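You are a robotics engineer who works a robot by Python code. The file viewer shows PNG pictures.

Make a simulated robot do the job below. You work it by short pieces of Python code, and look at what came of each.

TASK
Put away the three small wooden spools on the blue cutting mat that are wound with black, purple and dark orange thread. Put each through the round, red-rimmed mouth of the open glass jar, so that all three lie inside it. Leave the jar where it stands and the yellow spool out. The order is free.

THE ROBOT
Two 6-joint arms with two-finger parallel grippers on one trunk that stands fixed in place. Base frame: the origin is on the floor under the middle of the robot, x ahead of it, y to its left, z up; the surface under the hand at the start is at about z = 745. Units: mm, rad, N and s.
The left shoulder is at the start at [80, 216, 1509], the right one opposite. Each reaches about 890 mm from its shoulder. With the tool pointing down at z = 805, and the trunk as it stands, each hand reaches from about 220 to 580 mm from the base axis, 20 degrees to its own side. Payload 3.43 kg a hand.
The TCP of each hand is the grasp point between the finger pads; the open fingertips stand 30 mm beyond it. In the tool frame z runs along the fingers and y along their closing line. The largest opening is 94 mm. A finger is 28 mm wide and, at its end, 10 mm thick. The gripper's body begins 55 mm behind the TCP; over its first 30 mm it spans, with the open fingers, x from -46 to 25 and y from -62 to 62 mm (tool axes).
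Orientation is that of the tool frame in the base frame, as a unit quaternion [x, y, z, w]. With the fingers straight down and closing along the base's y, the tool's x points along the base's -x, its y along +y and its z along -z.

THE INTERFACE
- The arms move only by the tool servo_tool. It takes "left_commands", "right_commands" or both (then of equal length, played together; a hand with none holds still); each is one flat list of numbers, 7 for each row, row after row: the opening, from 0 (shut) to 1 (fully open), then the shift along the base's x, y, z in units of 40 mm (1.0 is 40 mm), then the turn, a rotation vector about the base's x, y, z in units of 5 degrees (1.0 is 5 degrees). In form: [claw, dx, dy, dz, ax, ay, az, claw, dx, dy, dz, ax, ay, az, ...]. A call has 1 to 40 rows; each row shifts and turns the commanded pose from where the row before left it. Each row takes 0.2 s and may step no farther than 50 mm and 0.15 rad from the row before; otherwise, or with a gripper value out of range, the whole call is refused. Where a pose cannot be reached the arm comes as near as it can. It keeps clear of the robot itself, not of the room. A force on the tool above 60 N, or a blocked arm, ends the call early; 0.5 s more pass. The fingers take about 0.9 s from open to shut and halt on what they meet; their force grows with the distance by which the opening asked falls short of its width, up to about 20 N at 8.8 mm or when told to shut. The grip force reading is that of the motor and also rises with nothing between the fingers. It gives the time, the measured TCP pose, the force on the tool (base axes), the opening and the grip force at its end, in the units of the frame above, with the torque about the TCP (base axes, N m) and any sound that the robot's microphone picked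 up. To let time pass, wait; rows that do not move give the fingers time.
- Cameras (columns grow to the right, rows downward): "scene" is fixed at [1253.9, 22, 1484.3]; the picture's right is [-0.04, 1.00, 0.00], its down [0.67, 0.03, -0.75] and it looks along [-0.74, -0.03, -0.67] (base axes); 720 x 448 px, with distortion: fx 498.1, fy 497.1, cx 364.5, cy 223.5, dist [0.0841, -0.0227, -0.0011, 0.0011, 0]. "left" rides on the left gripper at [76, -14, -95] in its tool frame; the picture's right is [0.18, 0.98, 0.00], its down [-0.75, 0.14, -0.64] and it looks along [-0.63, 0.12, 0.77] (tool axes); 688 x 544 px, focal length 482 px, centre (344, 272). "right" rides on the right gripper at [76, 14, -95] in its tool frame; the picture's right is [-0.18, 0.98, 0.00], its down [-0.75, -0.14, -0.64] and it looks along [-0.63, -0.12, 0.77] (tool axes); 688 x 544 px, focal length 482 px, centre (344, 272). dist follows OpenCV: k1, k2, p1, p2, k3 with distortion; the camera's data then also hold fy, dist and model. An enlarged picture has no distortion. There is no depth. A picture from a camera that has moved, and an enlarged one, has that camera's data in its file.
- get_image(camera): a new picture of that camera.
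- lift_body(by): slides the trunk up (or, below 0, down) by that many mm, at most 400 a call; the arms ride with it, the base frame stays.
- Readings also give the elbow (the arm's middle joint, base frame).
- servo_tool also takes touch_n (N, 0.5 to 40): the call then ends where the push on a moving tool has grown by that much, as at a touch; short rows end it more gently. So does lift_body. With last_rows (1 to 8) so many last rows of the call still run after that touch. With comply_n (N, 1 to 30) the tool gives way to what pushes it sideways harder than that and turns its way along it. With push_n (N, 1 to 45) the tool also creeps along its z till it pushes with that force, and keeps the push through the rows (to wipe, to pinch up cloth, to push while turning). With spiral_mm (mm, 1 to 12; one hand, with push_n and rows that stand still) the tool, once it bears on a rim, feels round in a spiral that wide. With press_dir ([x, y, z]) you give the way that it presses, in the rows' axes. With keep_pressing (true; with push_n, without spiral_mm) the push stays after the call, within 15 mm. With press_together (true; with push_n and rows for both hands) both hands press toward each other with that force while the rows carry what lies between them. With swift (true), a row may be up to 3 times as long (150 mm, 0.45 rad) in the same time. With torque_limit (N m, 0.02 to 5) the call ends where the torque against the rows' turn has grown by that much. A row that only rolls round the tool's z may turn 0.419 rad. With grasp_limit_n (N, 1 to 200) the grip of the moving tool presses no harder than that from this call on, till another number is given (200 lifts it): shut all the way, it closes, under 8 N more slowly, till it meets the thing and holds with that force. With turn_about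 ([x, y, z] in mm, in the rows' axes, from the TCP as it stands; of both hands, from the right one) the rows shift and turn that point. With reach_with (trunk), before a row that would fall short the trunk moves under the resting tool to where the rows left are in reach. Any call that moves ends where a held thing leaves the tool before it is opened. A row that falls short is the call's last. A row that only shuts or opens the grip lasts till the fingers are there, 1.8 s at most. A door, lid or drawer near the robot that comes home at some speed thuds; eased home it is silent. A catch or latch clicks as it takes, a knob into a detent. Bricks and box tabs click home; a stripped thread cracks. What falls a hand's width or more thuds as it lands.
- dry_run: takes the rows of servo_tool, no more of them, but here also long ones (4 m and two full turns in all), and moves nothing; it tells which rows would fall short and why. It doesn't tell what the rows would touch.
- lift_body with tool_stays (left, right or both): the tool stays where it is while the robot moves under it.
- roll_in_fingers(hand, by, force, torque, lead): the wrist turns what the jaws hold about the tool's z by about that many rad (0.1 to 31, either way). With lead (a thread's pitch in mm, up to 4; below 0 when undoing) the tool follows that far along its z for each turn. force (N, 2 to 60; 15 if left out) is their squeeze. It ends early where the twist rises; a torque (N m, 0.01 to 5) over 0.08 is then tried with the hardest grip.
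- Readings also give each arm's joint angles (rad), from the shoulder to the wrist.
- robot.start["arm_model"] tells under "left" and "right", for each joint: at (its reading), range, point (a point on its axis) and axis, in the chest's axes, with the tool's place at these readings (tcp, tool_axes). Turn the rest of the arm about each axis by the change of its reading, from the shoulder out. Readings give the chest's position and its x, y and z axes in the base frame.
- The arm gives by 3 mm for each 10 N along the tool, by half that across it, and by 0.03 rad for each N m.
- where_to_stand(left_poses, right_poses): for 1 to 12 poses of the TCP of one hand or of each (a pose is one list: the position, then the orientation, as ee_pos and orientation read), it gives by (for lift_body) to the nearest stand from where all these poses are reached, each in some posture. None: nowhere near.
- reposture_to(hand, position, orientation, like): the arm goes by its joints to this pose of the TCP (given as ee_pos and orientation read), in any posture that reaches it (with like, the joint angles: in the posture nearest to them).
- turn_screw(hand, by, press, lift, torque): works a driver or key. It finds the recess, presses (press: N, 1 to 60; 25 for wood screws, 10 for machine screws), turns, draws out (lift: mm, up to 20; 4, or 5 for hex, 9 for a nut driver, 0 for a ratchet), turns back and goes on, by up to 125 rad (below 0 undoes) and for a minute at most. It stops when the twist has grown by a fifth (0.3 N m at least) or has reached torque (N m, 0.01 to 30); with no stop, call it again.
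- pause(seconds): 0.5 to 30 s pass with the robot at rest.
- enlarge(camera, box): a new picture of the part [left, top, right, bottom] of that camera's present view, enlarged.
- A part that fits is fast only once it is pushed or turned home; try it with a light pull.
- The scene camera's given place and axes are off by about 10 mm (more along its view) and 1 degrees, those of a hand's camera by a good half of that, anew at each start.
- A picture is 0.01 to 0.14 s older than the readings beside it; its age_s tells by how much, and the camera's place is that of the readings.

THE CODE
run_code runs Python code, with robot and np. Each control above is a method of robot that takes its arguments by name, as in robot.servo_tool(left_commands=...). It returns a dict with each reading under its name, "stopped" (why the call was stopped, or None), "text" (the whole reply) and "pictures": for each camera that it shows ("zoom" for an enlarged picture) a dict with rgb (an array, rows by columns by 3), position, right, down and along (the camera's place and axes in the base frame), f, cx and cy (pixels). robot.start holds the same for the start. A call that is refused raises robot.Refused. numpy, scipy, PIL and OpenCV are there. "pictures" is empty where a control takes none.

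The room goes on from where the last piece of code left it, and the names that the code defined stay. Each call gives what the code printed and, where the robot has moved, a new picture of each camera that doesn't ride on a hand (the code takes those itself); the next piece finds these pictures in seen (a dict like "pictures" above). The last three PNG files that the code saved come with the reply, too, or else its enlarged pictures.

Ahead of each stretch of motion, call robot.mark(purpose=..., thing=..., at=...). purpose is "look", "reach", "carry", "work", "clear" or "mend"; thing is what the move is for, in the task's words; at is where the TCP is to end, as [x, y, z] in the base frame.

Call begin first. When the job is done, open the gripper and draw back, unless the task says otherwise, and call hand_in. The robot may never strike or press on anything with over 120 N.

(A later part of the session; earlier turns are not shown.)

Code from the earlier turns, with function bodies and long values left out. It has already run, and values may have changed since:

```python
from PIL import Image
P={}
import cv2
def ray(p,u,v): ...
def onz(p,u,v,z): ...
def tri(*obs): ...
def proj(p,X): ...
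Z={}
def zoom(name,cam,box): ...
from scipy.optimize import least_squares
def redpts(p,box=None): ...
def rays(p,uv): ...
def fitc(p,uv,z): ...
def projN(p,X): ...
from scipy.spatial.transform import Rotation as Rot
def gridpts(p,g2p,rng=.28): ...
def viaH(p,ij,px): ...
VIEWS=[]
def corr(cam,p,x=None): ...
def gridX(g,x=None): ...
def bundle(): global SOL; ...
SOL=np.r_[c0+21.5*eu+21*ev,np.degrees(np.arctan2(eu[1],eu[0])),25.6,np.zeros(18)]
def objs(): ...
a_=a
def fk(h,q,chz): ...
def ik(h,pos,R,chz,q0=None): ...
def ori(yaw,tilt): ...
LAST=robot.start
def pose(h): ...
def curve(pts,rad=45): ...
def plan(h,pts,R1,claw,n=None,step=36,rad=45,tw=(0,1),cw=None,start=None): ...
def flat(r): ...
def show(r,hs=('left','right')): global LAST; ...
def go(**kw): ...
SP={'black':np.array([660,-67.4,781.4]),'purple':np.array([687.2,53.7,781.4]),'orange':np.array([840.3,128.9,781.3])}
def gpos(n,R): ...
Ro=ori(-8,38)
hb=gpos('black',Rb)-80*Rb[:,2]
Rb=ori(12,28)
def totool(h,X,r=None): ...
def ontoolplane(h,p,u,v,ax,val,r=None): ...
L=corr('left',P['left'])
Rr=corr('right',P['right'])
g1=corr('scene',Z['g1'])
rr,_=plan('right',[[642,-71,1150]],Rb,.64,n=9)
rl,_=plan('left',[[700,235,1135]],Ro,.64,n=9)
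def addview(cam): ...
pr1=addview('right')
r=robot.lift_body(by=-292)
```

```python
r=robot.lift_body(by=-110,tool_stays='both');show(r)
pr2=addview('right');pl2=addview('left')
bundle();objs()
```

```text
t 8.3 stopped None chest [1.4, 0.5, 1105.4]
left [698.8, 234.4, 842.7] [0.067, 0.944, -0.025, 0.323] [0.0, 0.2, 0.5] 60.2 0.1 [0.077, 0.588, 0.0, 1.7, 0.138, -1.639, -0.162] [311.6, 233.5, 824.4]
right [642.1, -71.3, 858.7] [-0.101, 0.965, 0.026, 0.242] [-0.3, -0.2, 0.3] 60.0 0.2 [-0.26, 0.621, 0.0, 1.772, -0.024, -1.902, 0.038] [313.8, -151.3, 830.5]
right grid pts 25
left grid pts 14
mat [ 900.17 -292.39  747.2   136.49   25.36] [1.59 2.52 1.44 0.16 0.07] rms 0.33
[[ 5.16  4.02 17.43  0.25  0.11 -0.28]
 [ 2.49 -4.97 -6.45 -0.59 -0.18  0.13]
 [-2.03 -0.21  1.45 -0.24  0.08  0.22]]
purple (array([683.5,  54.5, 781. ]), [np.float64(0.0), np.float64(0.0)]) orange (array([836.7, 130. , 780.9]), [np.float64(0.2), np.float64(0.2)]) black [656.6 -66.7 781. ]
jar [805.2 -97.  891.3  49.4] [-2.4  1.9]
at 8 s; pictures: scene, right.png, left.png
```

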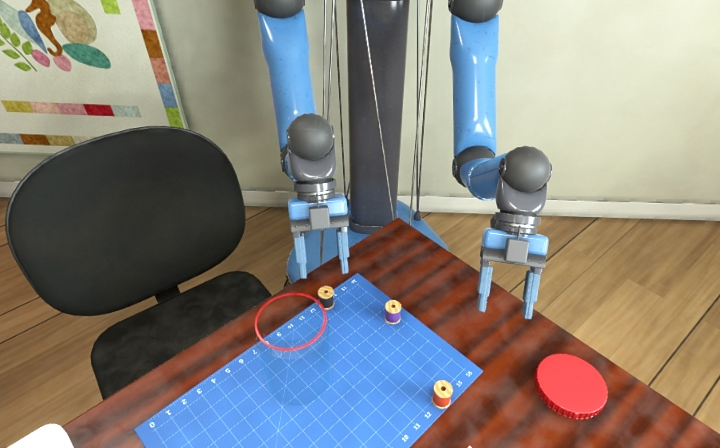

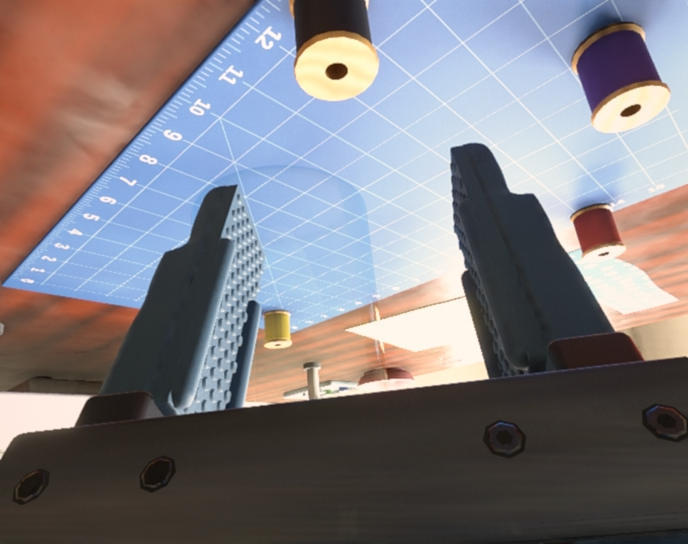

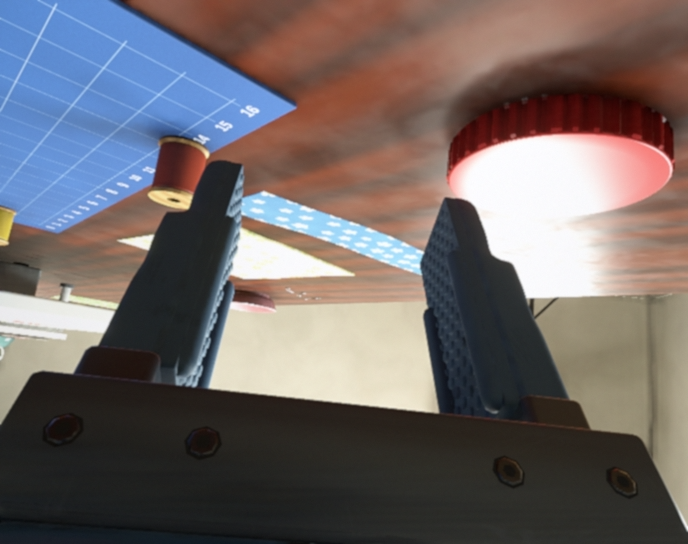

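```python
def toolcam(h,p,r):
    R=Rot.from_quat(r[h+'_orientation']).as_matrix().T;q=dict(p)
    q.update(position=R@(p['position']-r[h+'_ee_pos']),right=R@p['right'],down=R@p['down'],along=R@p['along']);return q
TC={'right':toolcam('right',pr2,LAST),'left':toolcam('left',pl2,LAST)}
print({h:TC[h]['position'] for h in TC},toolcam('right',P['right'],robot.start)['position'],toolcam('left',P['left'],robot.start)['position'])
TIPS=[('right',-47,185,195),('right',47,513,138),('right',-30,238,185),('right',30,451,149),('left',-47.1,182,154),('left',47.1,497,207),('left',-30.1,243,164),('left',30.1,445,198)]
def bundle():
    global SOL
    nv=len(VIEWS)
    def res(x):
        r=[]
        for k,(cam,p,g) in enumerate(VIEWS):
            q=corr(cam,p,x);e=x[23+6*k:29+6*k];Rk=Rot.from_rotvec(np.radians(e[3:])).as_matrix()
            q['position']=q['position']+e[:3]
            for n in('right','down','along'):q[n]=Rk@q[n]
            d=((projN(q,gridX(g,x))-g[:,2:])/.4).ravel()
            r.append(d/(1+(d/3)**2)**.25);r.append(e[:3]/.8);r.append(e[3:]/.12)
        r.append(x[5:8]/np.array([7,7,12]));r.append(x[8:11]/.7)
        for k in(11,17):r.append(x[k:k+3]/3.5);r.append(x[k+3:k+6]/.4)
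        t=x[-3:]
        for h,y,u,v in TIPS:r.append((projN(corr(h,TC[h],x),np.array([t[0],y+np.sign(y)*t[1],t[2]]))-[u,v])/3)
        r.append([(t[0]-8)/3,t[1]/1,(t[2]-30)/1.5,(x[2]-747)/4]);return np.concatenate(r)
    s=least_squares(res,np.r_[SOL[:23],np.zeros(6*nv),7,0,30]);SOL=s.x
    sd=np.sqrt(np.diag(np.linalg.inv(s.jac.T@s.jac)))
    print('mat',SOL[:5].round(2),sd[:5].round(2),'rms',np.sqrt(np.mean(s.fun**2)).round(2),'tip',SOL[-3:].round(1));print(SOL[5:23].reshape(3,6).round(2))
bundle();objs()
q=corr('right',pr2);s0=corr('scene',Z['s0'])
print(tri((q,336.5,71),(s0,253.5,77.5)),tri((q,630,111),(s0,416.5,112.5)),tri((q,606,254),(s0,536,309.5)))
print('dia',np.linalg.norm(onz(q,294,72,781)-onz(q,379,62,781)))
q=corr('right',pr1);c_=redpts(pr1,[195,0,345,70]);print(len(c_),[fitc(q,c_,zz) for zz in(888,892,896)])
```

```text
{'right': array([ 75.45145433,  15.30136629, -94.13929163]), 'left': array([ 75.72035531, -14.03959178, -95.60443323])} [ 75.48844921  13.8        -94.14921155] [ 75.2        -15.30936919 -95.33080937]
mat [ 900.44 -293.35  747.67  136.41   25.35] [1.49 1.16 1.37 0.14 0.06] rms 0.33 tip [10.3  0.5 30.2]
[[ 3.63  4.2  16.91  0.25  0.16 -0.23]
 [ 1.9  -4.01 -5.46 -0.57 -0.26  0.15]
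 [-2.65  0.35  1.72 -0.24  0.02  0.26]]
purple (array([684.5,  53.8, 781.5]), [np.float64(0.1), np.float64(0.1)]) orange (array([837.6, 129.1, 781.3]), [np.float64(0.2), np.float64(0.2)]) black [657.3 -67.4 781.5]
jar [805.7 -98.  891.6  49.4] [-2.4  2. ]
(array([657.3, -67.4, 781.5]), [np.float64(0.0), np.float64(0.0)]) (array([684.5,  53.8, 781.7]), [np.float64(0.2), np.float64(0.2)]) (array([837.1, 129.8, 782. ]), [np.float64(1.2), np.float64(1.2)])
dia 28.781147069982175
293 [(array([809.4, -95.6,  50.6]), np.float64(0.78)), (array([805.8, -95.5,  49.9]), np.float64(0.77)), (array([802.2, -95.3,  49.3]), np.float64(0.76))]
at 8 s; pictures: none, as the robot has not moved
```

```python
SP={'black':np.array([657.3,-67.4,781.5]),'purple':np.array([684.5,53.8,781.5]),'orange':np.array([837.5,129.3,781.5])}
JAR=np.array([805.7,-97.2,893.5])
g=gpos('black',Rb);print(g)
rows,_=plan('right',[g],Rb,.64,n=5)
rows=np.r_[rows,[[.64,0,0,0,0,0,0]],[[0,0,0,0,0,0,0]]]
robot.mark(purpose='reach',thing='black spool',at=g.round().tolist())
go(right=rows,grasp_limit_n=14)
pr3=addview('right')
zoom('s4','scene',[280,250,380,320])
```

```text
[648.11575034 -69.35217253 791.65895186]
t 11.1 stopped None chest [1.2, 0.5, 1105.8]
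right [648.8, -68.7, 791.2] [-0.101, 0.965, 0.026, 0.24] [-0.9, -0.5, 0.1] 27.7 12.7 [-0.262, 0.529, 0.0, 1.684, -0.023, -1.724, 0.044] [288.0, -163.2, 811.8]
  > right joints allow a turn about the tool's z of: [2.967, -2.967]
right grid pts 16
s4 (450, 720, 3)
at 11 s; pictures: scene, right.png, s4.png
```

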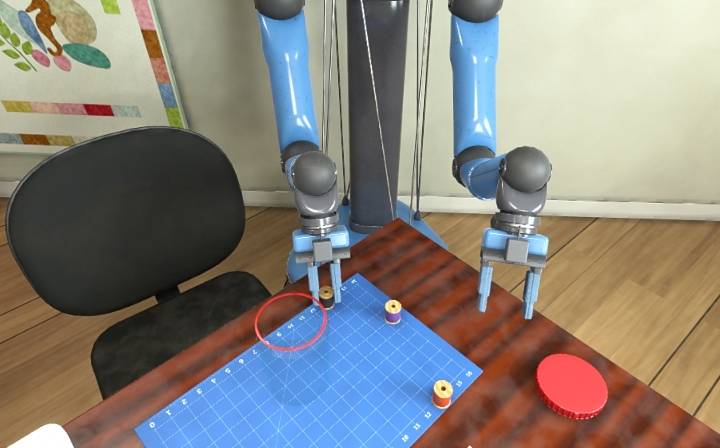

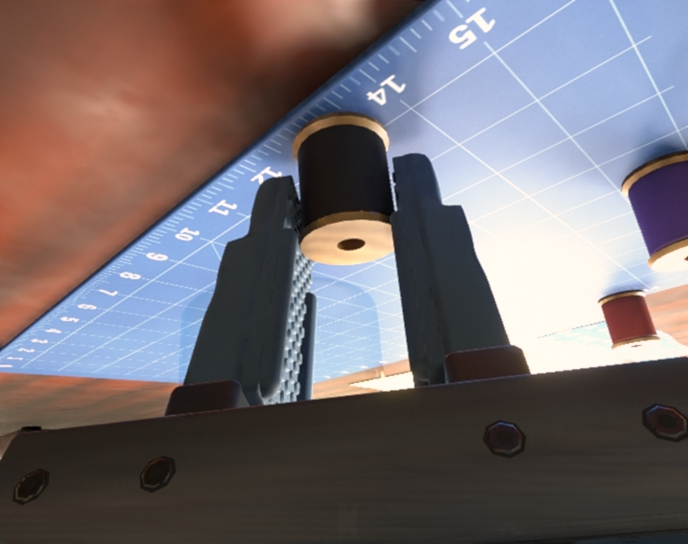

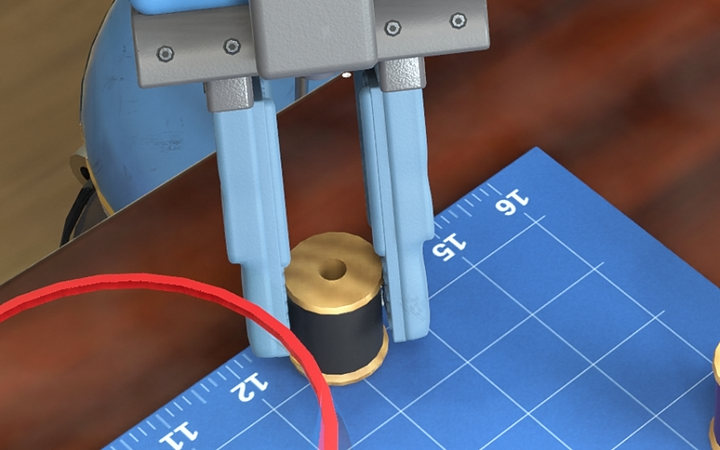

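```python
th=np.linspace(0,2*np.pi,180,endpoint=False)
def jarpts():
    return np.concatenate([np.c_[JAR[0]+r*np.cos(th),JAR[1]+r*np.sin(th),np.full(180,z)] for r,z in [(47.5,JAR[2]),(51.5,JAR[2]),(47.5,JAR[2]-7),(47.5,JAR[2]-14)]+[(r,z) for z in np.arange(750,JAR[2]-20,8) for r in(51,57)]])
def boxes(w):
    h=w/2;B={'body':([-46,-62,-85],[25,62,-55]),'back':([-46,-62,-200],[42,62,-85]),'cam':([25,-45,-125],[105,45,-68])}
    for s in(1,-1):
        for n,x,t,z0,z1 in[('tip',11,10,5,30),('fing',14,15.5,-55,5)]:
            ys=sorted([s*h,s*(h+t)]);B[n+str(s)]=([-x,ys[0],z0],[x,ys[1],z1])
    return B
def clear(p,R,w,spool=True):
    J=jarpts();T=(J-p)@R;o={}
    for n,(lo,hi) in boxes(w).items():o[n]=np.linalg.norm(np.maximum(0,np.maximum(lo-T,T-hi)),axis=1).min()
    if spool:
        c=p+20*R[:,2]-[0,0,9.3];d=J-c;o['spool']=np.hypot(np.maximum(0,np.hypot(d[:,0],d[:,1])-14.5),np.maximum(0,abs(d[:,2])-17)).min()
    n=min(o,key=o.get);return n,round(float(o[n]),1)
def sweep(h,rows,w=None,spool=True,start=None):
    p,R=pose(h) if start is None else start;out=[]
    for r in rows:
        c=[]
        for _ in range(4):
            p=p+r[1:4]*10;R=Rot.from_rotvec(r[4:]*np.radians(5)/4).as_matrix()@R;c.append(clear(p,R,w or r[0]*94,spool))
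        out.append(min(c,key=lambda t:t[1]))
    return out
def jarpose(R,depth,short=0):
    f=R[:,2].copy();f[2]=0;f/=np.linalg.norm(f)
    return JAR-short*f+R[:,2]*depth/-R[2,2]
for tl in(21,23,25):
  for dp in(30,33,36):
    R=ori(10,tl);p=jarpose(R,dp,3);q,e=ik('right',p,R,1105.5);print(tl,dp,p.round(1),clear(p,R,28),clear(p,R,38),q[3].round(2),round(e,1))
Rj=ori(10,23);pj=jarpose(Rj,34,3)
top=jarpose(Rj,-68,0);top[:2]=JAR[:2]-[12,2]
rows,X=plan('right',[[675,-73,968],top,pj],Rj,0,rad=[70,35],tw=(.4,.8),step=32)
print(X.round());print(sweep('right',rows,28))
print(robot.dry_run(right_commands=flat(rows))['text'])
```

```text
21 30 [814.1 -95.7 863.5] ('body', 12.4) ('fing-1', 8.5) 0.6 0.0
21 33 [815.2 -95.5 860.5] ('body', 9.4) ('fing-1', 8.5) 0.58 0.0
21 36 [816.4 -95.3 857.5] ('body', 6.4) ('body', 6.4) 0.55 0.0
23 30 [815.3 -95.5 863.5] ('body', 10.9) ('fing-1', 8.3) 0.67 0.0
23 33 [816.5 -95.3 860.5] ('body', 7.9) ('tip-1', 7.2) 0.65 0.0
23 36 [817.8 -95.1 857.5] ('body', 4.9) ('body', 4.9) 0.63 0.0
25 30 [816.5 -95.3 863.5] ('body', 9.3) ('tip-1', 7.2) 0.73 0.0
25 33 [817.9 -95.  860.5] ('body', 6.3) ('tip-1', 5.5) 0.71 0.0
25 36 [819.3 -94.8 857.5] ('body', 3.3) ('body', 3.3) 0.69 0.0
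[[649. -69. 791.]
 [651. -69. 803.]
 [654. -70. 828.]
 [659. -70. 859.]
 [663. -71. 889.]
 [669. -72. 919.]
 [684. -75. 946.]
 [709. -81. 962.]
 [739. -87. 964.]
 [770. -94. 962.]
 [794. -98. 945.]
 [804. -97. 916.]
 [811. -96. 888.]
 [815. -96. 869.]
 [817. -95. 860.]]
[('tip-1', 70.2), ('tip-1', 66.6), ('tip-1', 62.0), ('tip-1', 57.4), ('tip-1', 55.8), ('spool', 50.0), ('spool', 33.9), ('spool', 26.1), ('spool', 24.4), ('spool', 22.5), ('tip1', 16.1), ('fing1', 12.2), ('fing1', 10.7), ('body', 6.9)]
every row is in reach
at 11 s; pictures: scene
```

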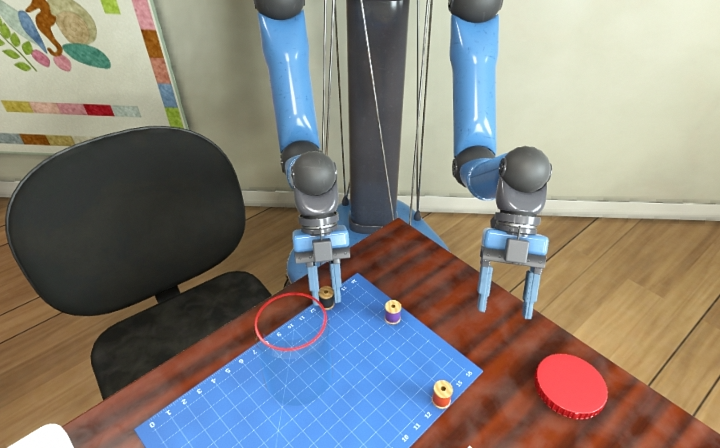

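```python
Rj=ori(10,21);pj=jarpose(Rj,33,2.5)
top=np.array([JAR[0]-8,JAR[1]-1.5,962]);mid=top+(pj-top)*(962-930)/(962-pj[2])
rows,X=plan('right',[[675,-73,966],top,mid],Rj,0,rad=[70,30],tw=(.45,.9),step=32)
print(sweep('right',rows,28));d=robot.dry_run(right_commands=flat(rows))['text'];print(d)
if d.startswith('every'):
    robot.mark(purpose='carry',thing='black spool',at=pj.round().tolist())
    go(right=rows);print(mid)
    pr4=addview('right');zoom('s4','scene',[225,250,365,370])
```

```text
[('tip-1', 70.3), ('tip-1', 66.6), ('tip-1', 62.2), ('tip-1', 57.7), ('tip-1', 55.6), ('spool', 50.9), ('spool', 34.4), ('spool', 25.3), ('spool', 24.8), ('spool', 23.5), ('tip1', 26.9), ('tip-1', 21.1)]
every row is in reach
t 14.0 stopped None chest [1.4, 0.4, 1105.8]
right [801.4, -97.9, 930.3] [-0.087, 0.98, 0.016, 0.181] [-0.2, 0.1, -0.2] 27.2 12.9 [-0.161, 1.237, 0.0, 0.764, 0.007, -1.635, -0.014] [432.8, -159.1, 1025.7]
  > right joints allow a turn about the tool's z of: [2.967, -2.967]
[803.3789898  -97.67046065 930.        ]
right grid pts 28
s4 (450, 720, 3)
at 14 s; pictures: scene, right.png, s4.png
```

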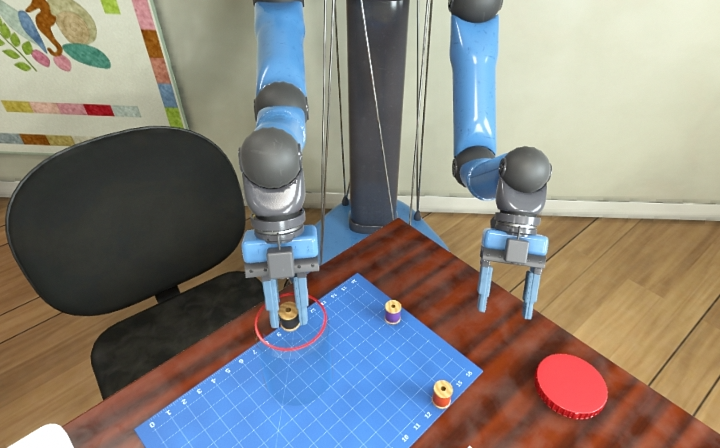

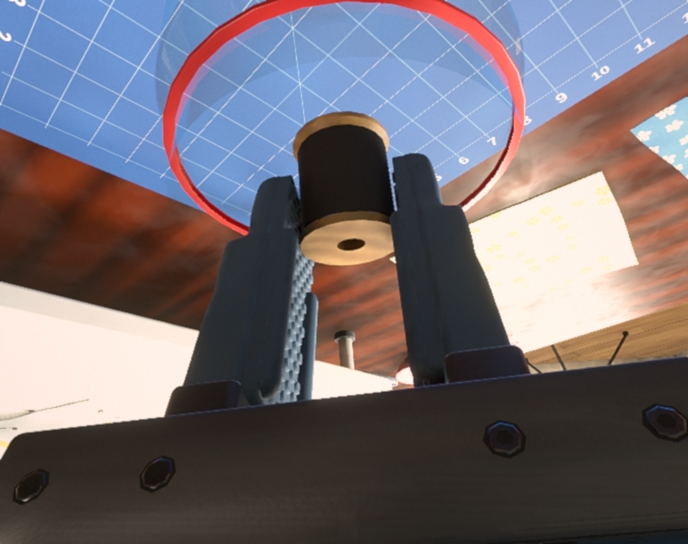

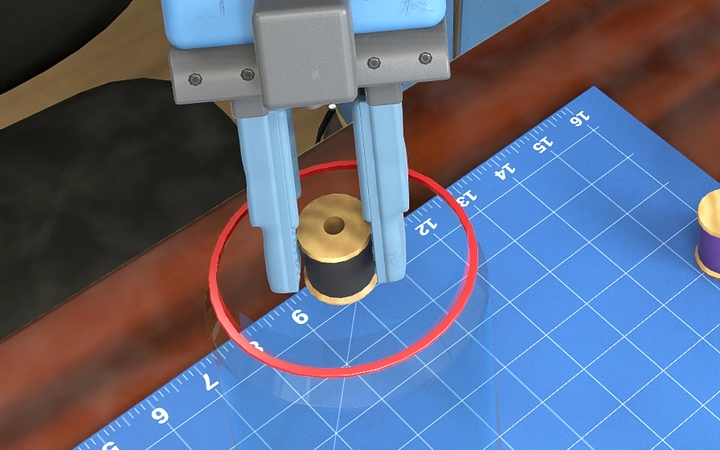

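```python
bundle();objs()
q=corr('right',pr4);a=pr4['rgb'].astype(int)
m=(a[...,0]>160)&(a[...,1]<85)&(a[...,2]>a[...,1]-8);m[240:]=0;m[:,:160]=0;m[:,530:]=0
v,u=np.nonzero(m);c_=np.c_[u,v];s1=corr('scene',Z['s1'])
for zz in(888,890,892,894,896):print(zz,fitc(q,c_,zz),fitc(s1,a_,zz))
im=pr4['rgb'].copy()
for r_ in(47.5,51.5):
    for u,v in projN(q,np.c_[JAR[0]+r_*np.cos(th),JAR[1]+r_*np.sin(th),np.full(180,JAR[2])]):cv2.circle(im,(int(round(u)),int(round(v))),1,(0,255,0),-1)
Image.fromarray(im).save('ov.png')
```

```text
mat [ 900.58 -293.29  747.79  136.43   25.36] [1.43 0.97 1.27 0.13 0.05] rms 0.34 tip [10.6  0.6 30.2]
[[ 3.89  4.05 16.56  0.25  0.15 -0.24]
 [ 1.94 -4.14 -5.69 -0.57 -0.24  0.14]
 [-2.71  0.03  1.39 -0.27  0.01  0.24]]
purple (array([684.4,  53.8, 781.5]), [np.float64(0.1), np.float64(0.1)]) orange (array([837.5, 129.2, 781.3]), [np.float64(0.2), np.float64(0.2)]) black [657.2 -67.4 781.5]
jar [805.5 -98.  891.5  49.4] [-2.4  2. ]
888 (array([812.2, -97.1,  51.8]), np.float64(0.96)) (array([802.6, -98. ,  49.7]), np.float64(0.97))
890 (array([810. , -97.3,  50.8]), np.float64(0.94)) (array([804.1, -97.6,  49.5]), np.float64(0.96))
892 (array([807.8, -97.5,  49.7]), np.float64(0.92)) (array([805.6, -97.2,  49.3]), np.float64(0.96))
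894 (array([805.6, -97.6,  48.7]), np.float64(0.9)) (array([807.1, -96.8,  49.1]), np.float64(0.96))
896 (array([803.4, -97.8,  47.7]), np.float64(0.88)) (array([808.6, -96.3,  49. ]), np.float64(0.95))
at 14 s; pictures: ov.png
```

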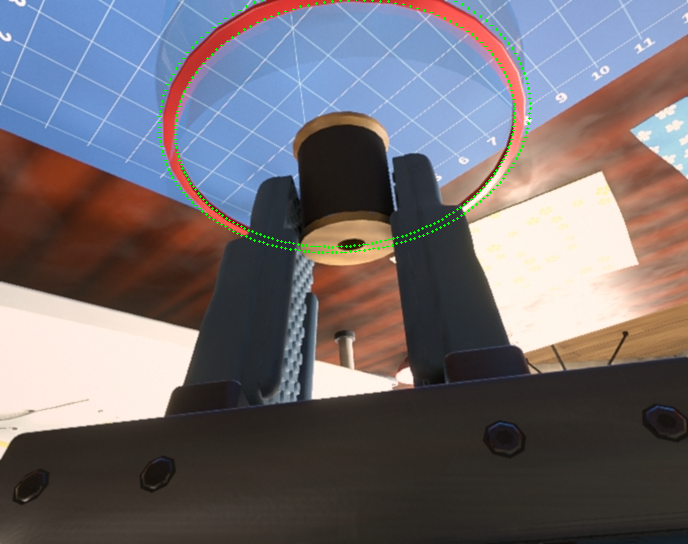

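```python
JAR=np.array([806.2,-97.4,894.3]);pj=jarpose(Rj,34,2.5);print(pj)
rows,X=plan('right',[pj],Rj,0,n=6)
r=go(right=rows)
c=clear(*pose('right'),38);print(c)
if r['stopped'] is None and np.linalg.norm(r['right_wrist_force'])<2.5 and c[1]>4:
    robot.mark(purpose='clear',thing='black spool',at=pj.round().tolist())
    go(right=[[.40,0,0,0,0,0,0]])
Image.fromarray(robot.get_image(camera='right')['pictures']['right']['rgb']).save('right.png')
zoom('s4','scene',[225,270,365,420])
```

```text
[816.59107806 -95.56777258 860.3       ]
t 15.7 stopped None chest [-1.4, 0.4, 1106.4]
right [817.5, -96.3, 868.0] [-0.086, 0.98, 0.016, 0.18] [-4.0, -0.3, 10.7] 27.2 13.4 [-0.159, 1.26, 0.0, 0.513, 0.007, -1.412, -0.017] [433.9, -158.1, 1029.6]
  > right joints allow a turn about the tool's z of: [2.967, -2.967]
('fing-1', 5.9)
s4 (450, 720, 3)
at 16 s; pictures: scene, right.png, s4.png
```

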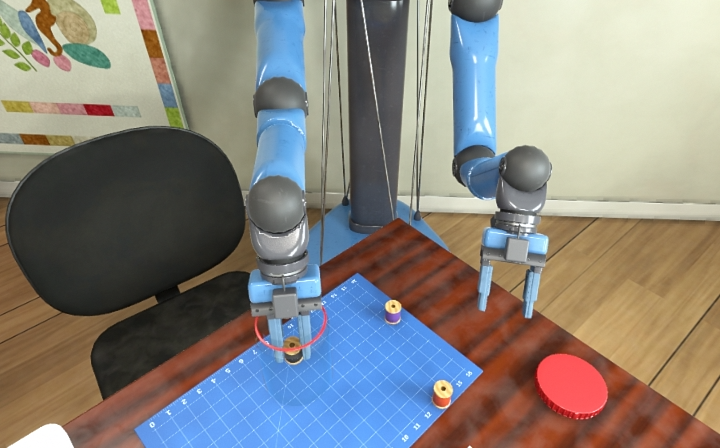

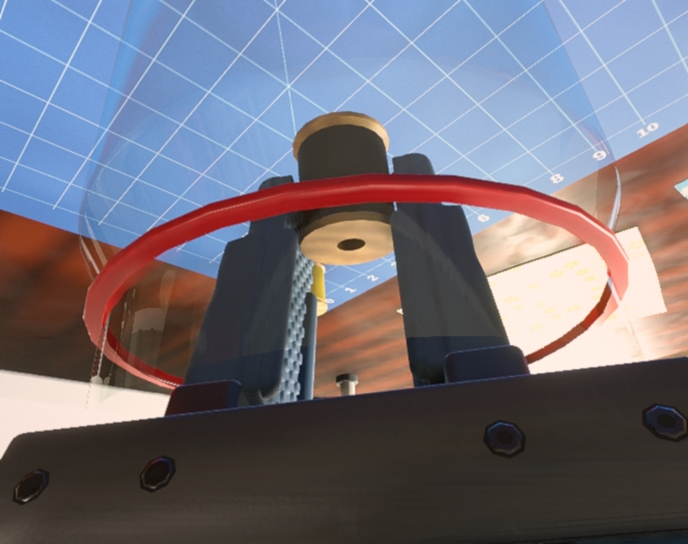

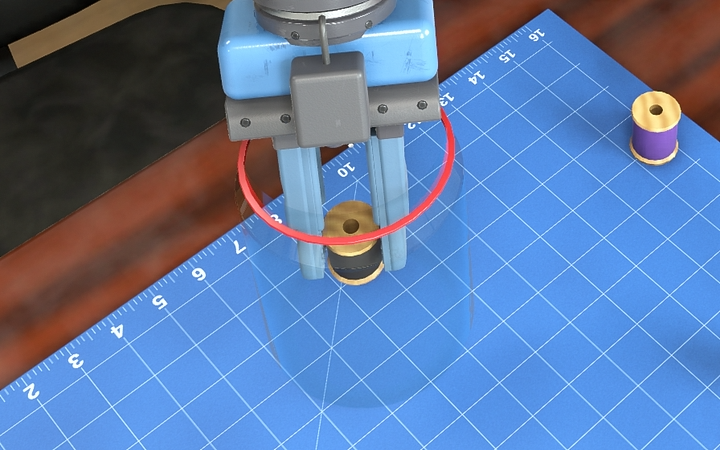

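```python
print(LAST['text'])
p,R=pose('right');F=R.T@np.array(LAST['right_wrist_force']);T=R.T@np.array(LAST['right_ft_torque'])*1000
print(F,T,'line pt',np.cross(F,T)/(F@F))
s=corr('scene',Z['s4']);print(fitc(s,redpts(Z['s4'],[230,100,460,250]),892))
print(((jarpts()[:360:15]-p)@R).round())
zoom('s5','scene',[245,280,340,360])
zoom('l5','left',[0,100,250,380])
```

```text
t: 15.7
left_ee_pos: [699.2, 235.5, 845.2]
left_orientation: [0.067, 0.943, -0.026, 0.324]
left_wrist_force: [0.3, -0.2, -0.1]
left_ft_torque: [0.01, 0.02, -0.02]
left_grip_width: 60.2
left_grip_force: 0.0
left_joint angles: [0.077, 0.588, 0.0, 1.698, 0.138, -1.637, -0.162]
left_elbow: [310.7, 234.6, 824.3]
right_ee_pos: [817.5, -96.3, 868.0]
right_orientation: [-0.086, 0.98, 0.016, 0.18]
right_wrist_force: [-4.0, -0.3, 10.7]
right_ft_torque: [-0.05, 0.32, 0.0]
right_grip_width: 27.2
right_grip_force: 13.4
right_joint angles: [-0.159, 1.26, 0.0, 0.513, 0.007, -1.412, -0.017]
right_elbow: [433.9, -158.1, 1029.6]
right joints allow a turn about the tool's z of: [2.967, -2.967]
trunk travel left (down, up): [-438.0, 402.0]
chest position: [-1.4, 0.4, 1106.4]
chest axes: [[1.0, -0.0001, 0.0012], [0.0001, 1.0, -0.0002], [-0.0012, 0.0002, 1.0]]
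[ -0.07209381   0.40583216 -11.41972428] [ -6.05026528 323.81699472   2.43889762] line pt [28.32662415  0.53046554 -0.1599771 ]
(array([806.3, -97.3,  49.3]), np.float64(0.98))
[[-42.  -7. -12.]
 [-40.  17. -13.]
 [-27.  37. -18.]
 [ -6.  48. -26.]
 [ 16.  46. -34.]
 [ 35.  31. -42.]
 [ 45.   9. -45.]
 [ 43. -15. -44.]
 [ 30. -35. -39.]
 [  9. -46. -32.]
 [-14. -44. -23.]
 [-33. -30. -16.]
 [-46.  -8. -11.]
 [-44.  18. -11.]
 [-30.  40. -17.]
 [ -7.  52. -25.]
 [ 18.  49. -35.]
 [ 38.  34. -43.]
 [ 49.  10. -47.]
 [ 46. -17. -46.]
 [ 32. -39. -40.]
 [ 10. -50. -32.]
 [-15. -48. -22.]
 [-36. -32. -15.]]
s5 (450, 720, 3)
l5 (544, 688, 3)
at 16 s; pictures: s5.png, l5.png
```

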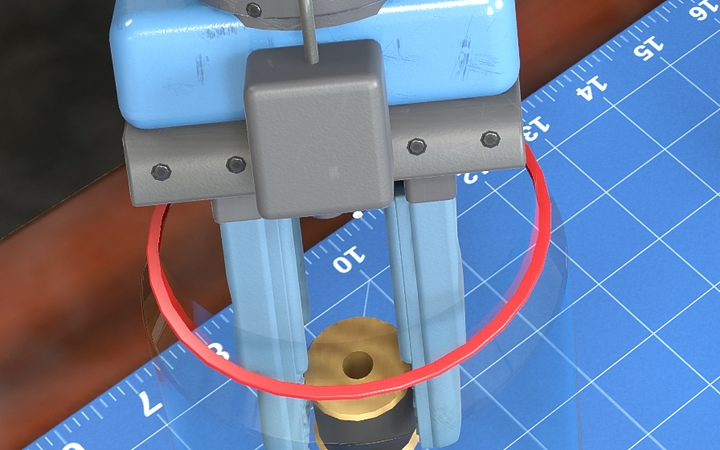

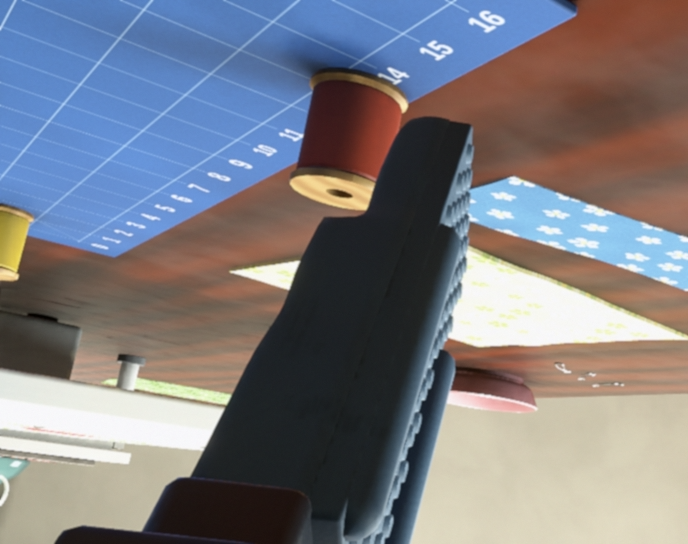

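```python
robot.mark(purpose='mend',thing='black spool',at=[813,-96,875])
r=go(right=[[0,-4/40,0,12/40,0,0,0]])
c=clear(*pose('right'),38);print(c)
if r['stopped'] is None and np.linalg.norm(r['right_wrist_force'])<2.5 and c[1]>4:
    robot.mark(purpose='clear',thing='black spool',at=[813,-96,875])
    go(right=[[.39,0,0,0,0,0,0]])
Image.fromarray(robot.get_image(camera='right')['pictures']['right']['rgb']).save('right.png')
zoom('s4','scene',[225,270,365,420])
```

```text
t 16.4 stopped None chest [0.2, 0.1, 1105.8]
right [815.8, -95.2, 873.9] [-0.088, 0.979, 0.018, 0.182] [0.8, -0.6, 0.0] 27.2 13.0 [-0.161, 1.229, 0.0, 0.597, 0.007, -1.459, -0.016] [427.7, -160.1, 1022.4]
  > right joints allow a turn about the tool's z of: [2.967, -2.967]
('fing1', 5.9)
t 17.4 stopped None chest [0.6, 0.0, 1105.8]
right [815.7, -95.5, 873.6] [-0.088, 0.979, 0.018, 0.182] [0.0, 0.2, 0.5] 36.6 0.0 [-0.161, 1.227, 0.0, 0.6, 0.007, -1.463, -0.016] [428.7, -157.9, 1018.1]
  > right joints allow a turn about the tool's z of: [2.967, -2.967]
s4 (450, 720, 3)
at 17 s; pictures: scene, right.png, s4.png
```

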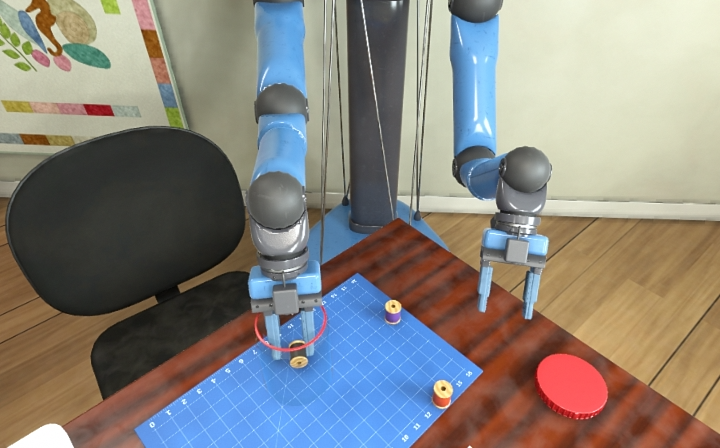

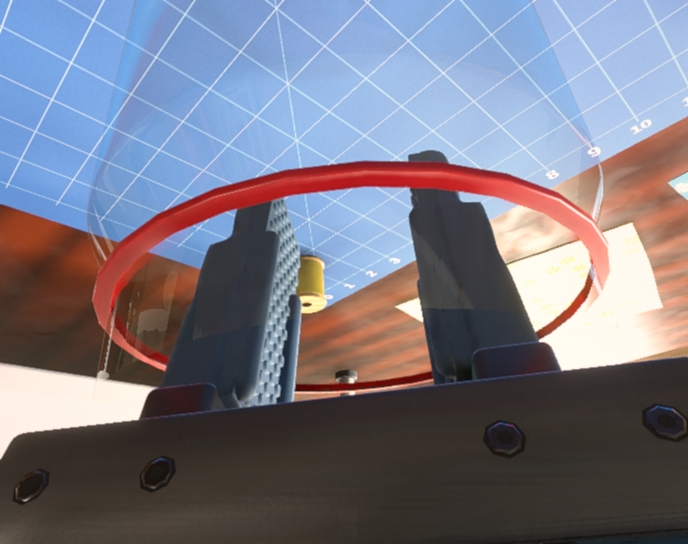

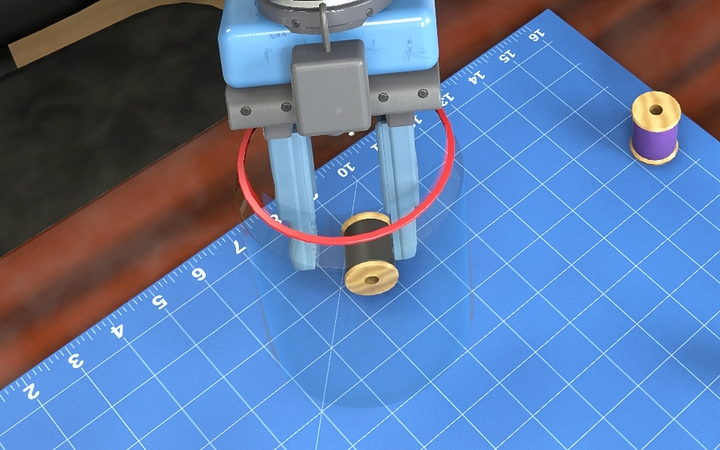

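```python
_b=boxes
def boxes(w):
    B=_b(w);B['body']=([-46,-62,-85],[30,62,-39]);return B
Rp=ori(20,23);g=gpos('purple',Rp);p,R=pose('right');st=(p-[1,.3,.5],R)
rows,X=plan('right',[[797,-98,956],[690,38,905],g-55*Rp[:,2]+[12,4,0],g],Rp,.64,rad=[28,50,30],tw=(.25,.75),cw=(.39,.28,.5),step=32,start=st)
print(X.round(),rows[:,0].round(2));sw=sweep('right',rows,None,False,start=st);print(sw)
rows=np.r_[rows,[[.64,0,0,0,0,0,0]],[[0,0,0,0,0,0,0]]]
d=robot.dry_run(right_commands=flat(rows))['text'];print(d)
if d.startswith('every') and min(c for n,c in sw)>4 and min(c for n,c in sw[3:])>12:
    robot.mark(purpose='reach',thing='purple spool',at=g.round().tolist())
    go(right=rows,grasp_limit_n=14);print(g)
    Image.fromarray(robot.get_image(camera='right')['pictures']['right']['rgb']).save('right.png')
    zoom('s4','scene',[240,250,460,400])
```

```text
[[815. -96. 873.]
 [812. -96. 885.]
 [807. -97. 908.]
 [800. -97. 938.]
 [783. -80. 949.]
 [765. -57. 941.]
 [747. -35. 932.]
 [729. -12. 924.]
 [711.  11. 915.]
 [694.  30. 900.]
 [681.  42. 877.]
 [673.  47. 848.]
 [673.  49. 820.]
 [676.  51. 802.]
 [677.  51. 792.]] [0.39 0.39 0.39 0.39 0.47 0.56 0.64 0.64 0.64 0.64 0.64 0.64 0.64 0.64]
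[('fing1', 7.0), ('fing1', 8.6), ('tip1', 12.2), ('tip1', 18.0), ('tip-1', 15.9), ('tip-1', 7.7), ('tip-1', 7.9), ('tip-1', 25.5), ('tip-1', 50.9), ('tip-1', 72.1), ('body', 76.1), ('body', 73.7), ('body', 72.7), ('body', 72.2)]
every row is in reach
at 17 s; pictures: scene
```

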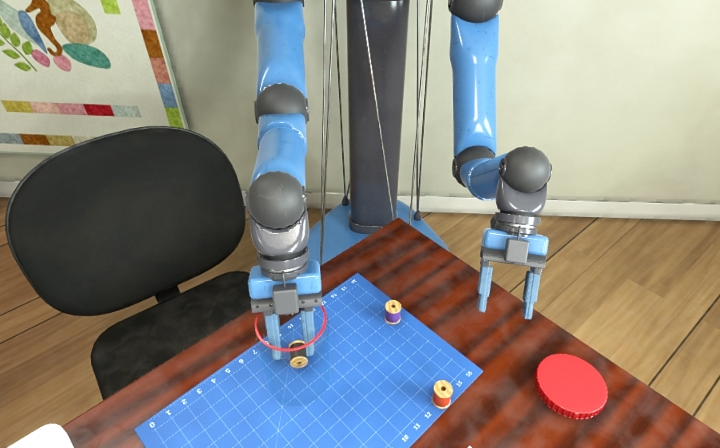

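```python
Rp=ori(20,24);g=gpos('purple',Rp)
rows,X=plan('right',[[797,-98,958],[680,50,942],g],Rp,.64,rad=[28,80],tw=(.25,.6),cw=(.39,.3,.55),step=32,start=st)
print(X.round(),rows[:,0].round(2));sw=sweep('right',rows,None,False,start=st);print(sw)
rows=np.r_[rows,[[.64,0,0,0,0,0,0]],[[0,0,0,0,0,0,0]]]
d=robot.dry_run(right_commands=flat(rows))['text'];print(d)
if d.startswith('every') and min(c for n,c in sw)>4 and min(c for n,c in sw[3:])>12:
    robot.mark(purpose='reach',thing='purple spool',at=g.round().tolist())
    go(right=rows,grasp_limit_n=14);print(g)
    Image.fromarray(robot.get_image(camera='right')['pictures']['right']['rgb']).save('right.png')
    zoom('s4','scene',[240,250,460,400])
```

```text
[[815. -96. 873.]
 [812. -96. 885.]
 [807. -97. 908.]
 [801. -97. 937.]
 [786. -83. 955.]
 [767. -60. 954.]
 [749. -37. 951.]
 [730. -14. 949.]
 [712.   9. 943.]
 [696.  30. 930.]
 [685.  44. 906.]
 [679.  50. 878.]
 [678.  51. 848.]
 [677.  51. 820.]
 [677.  51. 802.]
 [677.  51. 792.]] [0.39 0.39 0.39 0.39 0.41 0.49 0.56 0.64 0.64 0.64 0.64 0.64 0.64 0.64 0.64]
[('fing1', 7.0), ('fing1', 8.6), ('tip1', 12.1), ('tip1', 20.2), ('tip1', 28.8), ('tip-1', 25.5), ('tip-1', 26.0), ('tip-1', 37.6), ('tip-1', 56.5), ('tip-1', 76.3), ('body', 84.5), ('body', 77.5), ('body', 72.2), ('body', 72.2), ('body', 72.5)]
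every row is in reach
t 22.2 stopped None chest [0.4, 0.0, 1105.9]
right [676.4, 51.7, 792.9] [-0.168, 0.964, 0.033, 0.203] [-0.5, 0.0, 2.0] 27.7 13.5 [-0.435, 0.744, 0.0, 1.311, -0.04, -1.641, 0.077] [324.4, -103.0, 862.7]
  > right joints allow a turn about the tool's z of: [2.793, -2.967]
[676.85585156  51.0177575  792.27090915]
s4 (450, 720, 3)
at 22 s; pictures: scene, right.png, s4.png
```

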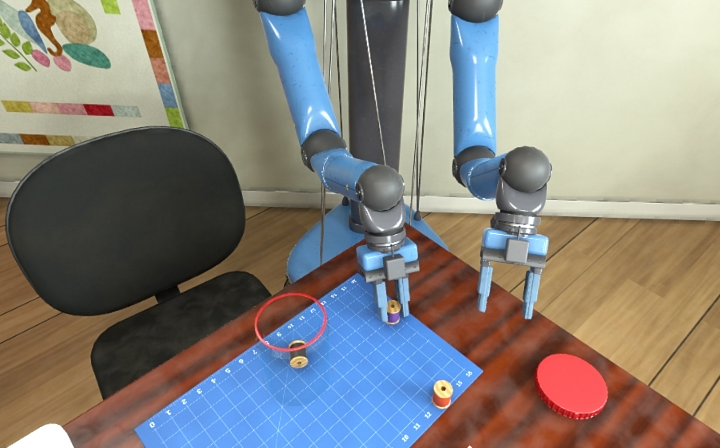

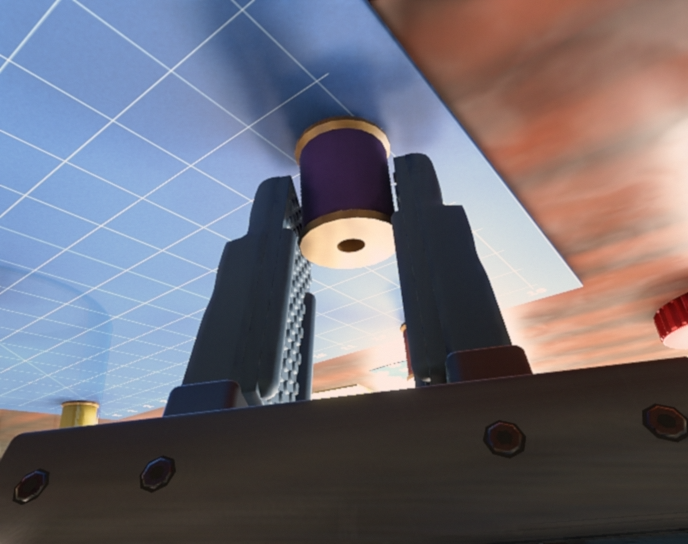

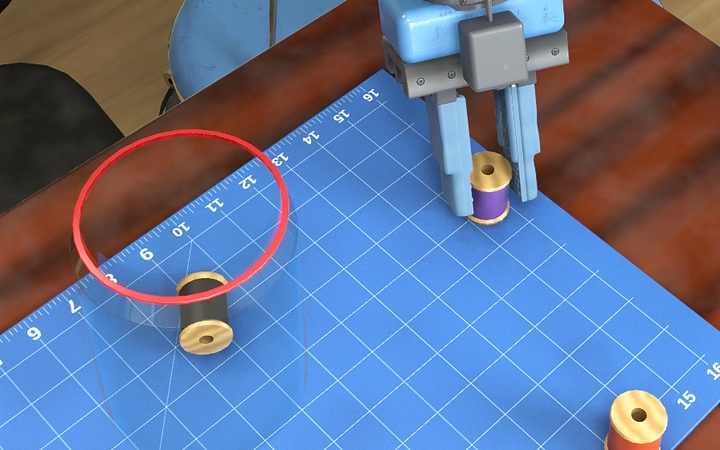

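```python
pj=np.array([814.5,-96,876.]);top=np.array([JAR[0]-6,JAR[1]-1.5,964])
rows,X=plan('right',[[690,42,962],top,pj],Rj,0,rad=[85,32],tw=(.35,.75),step=32)
sw=sweep('right',rows,28);print(X.round(),sw);d=robot.dry_run(right_commands=flat(rows))['text'];print(d)
if d.startswith('every') and min(c for n,c in sw)>4 and min(c for n,c in sw[:-3])>14:
    robot.mark(purpose='carry',thing='purple spool',at=pj.round().tolist())
    r=go(right=rows);c=clear(*pose('right'),37);print(c)
    if r['stopped'] is None and np.linalg.norm(r['right_wrist_force'])<2.5 and c[1]>3:
        robot.mark(purpose='clear',thing='purple spool',at=pj.round().tolist())
        go(right=[[.39,0,0,0,0,0,0]])
    Image.fromarray(robot.get_image(camera='right')['pictures']['right']['rgb']).save('right.png')
    zoom('s4','scene',[225,270,365,420])
```

```text
[[676.  52. 793.]
 [677.  51. 805.]
 [679.  50. 829.]
 [682.  48. 860.]
 [685.  46. 890.]
 [691.  39. 919.]
 [703.  25. 943.]
 [719.   4. 957.]
 [738. -19. 963.]
 [757. -43. 963.]
 [775. -67. 964.]
 [794. -90. 958.]
 [805. -98. 932.]
 [810. -97. 904.]
 [813. -96. 885.]
 [814. -96. 876.]] [('body', 72.5), ('body', 71.1), ('body', 72.6), ('body', 76.9), ('body', 88.1), ('tip-1', 82.7), ('tip-1', 65.3), ('spool', 41.8), ('spool', 24.4), ('spool', 24.1), ('spool', 23.1), ('tip-1', 21.2), ('tip-1', 12.9), ('fing-1', 10.9), ('body', 7.4)]
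every row is in reach
t 25.8 stopped None chest [0.7, 0.0, 1105.8]
right [815.0, -95.9, 874.3] [-0.085, 0.979, 0.015, 0.185] [-0.5, -0.7, -0.2] 27.7 12.8 [-0.161, 1.218, 0.0, 0.625, 0.003, -1.471, -0.014] [426.0, -159.0, 1016.5]
  > right joints allow a turn about the tool's z of: [2.967, -2.967]
('body', 5.3)
t 26.5 stopped None chest [0.7, 0.0, 1105.8]
right [814.2, -96.1, 874.8] [-0.085, 0.979, 0.015, 0.185] [0.2, -0.4, 0.3] 36.8 0.0 [-0.161, 1.22, 0.0, 0.621, 0.003, -1.47, -0.014] [427.9, -157.4, 1017.5]
  > right joints allow a turn about the tool's z of: [2.967, -2.967]
s4 (450, 720, 3)
at 27 s; pictures: scene, right.png, s4.png
```

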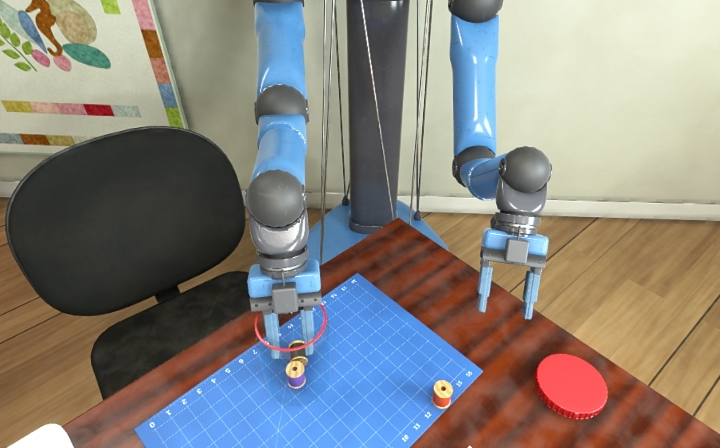

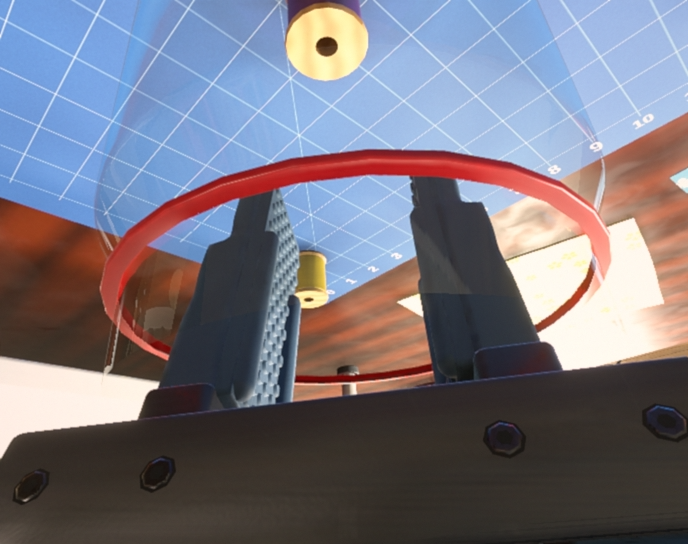

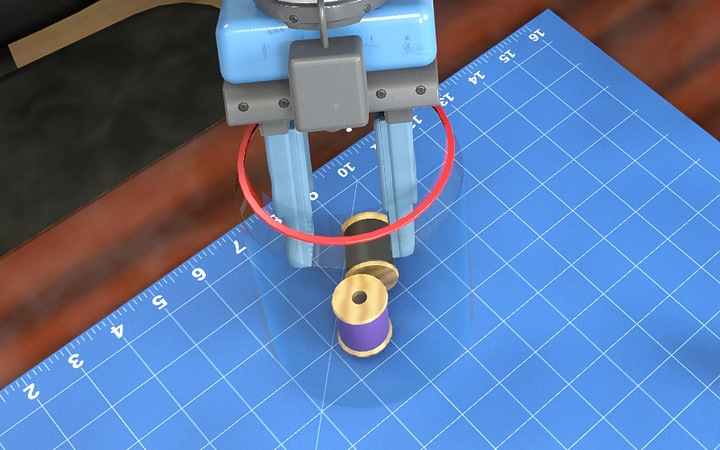

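```python
sc=corr('scene',P['scene']);print('seat corner',tri((sc,92,362),(corr('right',P['right']),225,79)))
Rk=ori(-4,21);pk=np.array([750,-275,985.]);q,e=ik('right',pk,Rk,1105.8);print(q.round(2),e,fk('right',q,1105.8)[2][3].round())
for tl in(32,34,36):
    R=ori(-8,tl);g=gpos('orange',R);q,e=ik('left',g,R,1105.8);print('orange',tl,g.round(1),q.round(2),round(e,1))
for tl in(34,36,38):
  for dp,sh in((8,4),(8,7),(5,7)):
    R=ori(-23,tl);p=jarpose(R,dp,sh);q,e=ik('left',p,R,1105.8);print(tl,dp,sh,p.round(1),clear(p,R,28),clear(p,R,37),q[3].round(2),round(e,1))
print(pose('left')[0])
pl=robot.get_image(camera='left')['pictures']['left'];print(tri((corr('left',Z['l5']),339,194),(corr('scene',Z['s0']),536,309.5)))
```

```text
seat corner (array([ 774. , -403.8,  724.8]), [np.float64(42.0), np.float64(42.0)])
[ 0.09  1.13  0.    1.2   0.01 -1.97 -0.02] 2.0786147132280837e-13 [ 423. -247.  984.]
orange 32 [827.  130.8 791. ] [-0.11  0.99  0.    0.78  0.02 -1.21 -0.03] 0.0
orange 34 [826.4 130.9 790.6] [-0.11  0.96  0.    0.83  0.02 -1.2  -0.03] 0.0
orange 36 [825.9 130.9 790.2] [-0.11  0.93  0.    0.88  0.02 -1.18 -0.03] 0.0
34 8 4 [807.5 -97.9 886.3] ('body', 7.6) ('fing1', 7.2) 0.47 0.0
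34 8 7 [804.7 -96.8 886.3] ('body', 7.6) ('fing-1', 5.5) 0.53 0.0
34 5 7 [802.9 -96.  889.3] ('fing1', 8.8) ('fing-1', 5.5) 0.57 0.0
36 8 4 [807.9 -98.1 886.3] ('body', 5.9) ('body', 5.9) 0.57 0.0
36 8 7 [805.1 -96.9 886.3] ('body', 5.9) ('fing-1', 5.2) 0.61 0.0
36 5 7 [803.1 -96.1 889.3] ('fing1', 8.4) ('fing-1', 5.2) 0.65 0.0
38 8 4 [808.3 -98.3 886.3] ('body', 4.3) ('body', 4.3) 0.64 0.0
38 8 7 [805.5 -97.1 886.3] ('body', 4.3) ('body', 4.3) 0.68 0.0
38 5 7 [803.4 -96.2 889.3] ('body', 7.3) ('fing1', 5.0) 0.71 0.0
[699.5 236.4 843.1]
(array([837.7, 129.4, 781.4]), [np.float64(0.5), np.float64(0.5)])
at 27 s; pictures: none, as the robot has not moved
```

```python
Ro=ori(-10,35);g=gpos('orange',Ro)
rr,X=plan('right',[[797,-98,958],pk],Rk,1.,rad=[28],tw=(.3,1),cw=(.39,.4,.85),n=10)
rl,XL=plan('left',[[818,135,852],g],Ro,.64,rad=[42],tw=(0,.7),n=10)
sw=sweep('right',rr,None,False);print(sw,XL.round())
rl=np.r_[rl,[[.64,0,0,0,0,0,0]],[[0,0,0,0,0,0,0]]];rr=np.r_[rr,[[1,0,0,0,0,0,0]]*2]
d=robot.dry_run(left_commands=flat(rl),right_commands=flat(rr))['text'];print(d)
if d.startswith('every') and min(c for n,c in sw)>4 and min(c for n,c in sw[3:])>12:
    robot.mark(purpose='reach',thing='dark orange spool',at=g.round().tolist())
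    go(left=rl,right=rr,grasp_limit_n=14);print(g)
    pl3=addview('left')
    zoom('s4','scene',[380,320,510,430])
```

```text
[('fing-1', 7.2), ('fing1', 8.6), ('tip-1', 13.3), ('tip-1', 25.1), ('tip-1', 38.2), ('tip1', 41.9), ('tip1', 46.7), ('tip1', 59.1), ('tip1', 78.4), ('tip1', 92.7)] [[700. 236. 843.]
 [707. 230. 844.]
 [723. 217. 845.]
 [742. 200. 846.]
 [761. 184. 848.]
 [780. 167. 849.]
 [799. 151. 848.]
 [816. 138. 835.]
 [823. 133. 814.]
 [825. 132. 798.]
 [826. 131. 790.]]
every row is in reach
t 30.5 stopped None chest [0.5, 0.0, 1105.9]
left [825.9, 128.0, 791.1] [0.079, 0.95, -0.024, 0.3] [-1.1, 0.8, 0.6] 27.9 13.2 [-0.108, 0.948, 0.0, 0.846, 0.035, -1.18, -0.065] [395.0, 181.9, 924.2]
right [751.1, -274.8, 985.0] [0.033, 0.983, -0.007, 0.182] [-0.6, 0.3, -1.0] 93.5 0.1 [0.091, 1.129, 0.0, 1.199, 0.005, -1.962, -0.019] [423.3, -245.8, 983.6]
  > left joints allow a turn about the tool's z of: [2.793, -2.967]
  > right joints allow a turn about the tool's z of: [2.967, -2.967]
[826.20274957 131.29201006 790.38304089]
left grid pts 15
s4 (450, 720, 3)
at 31 s; pictures: scene, left.png, s4.png
```

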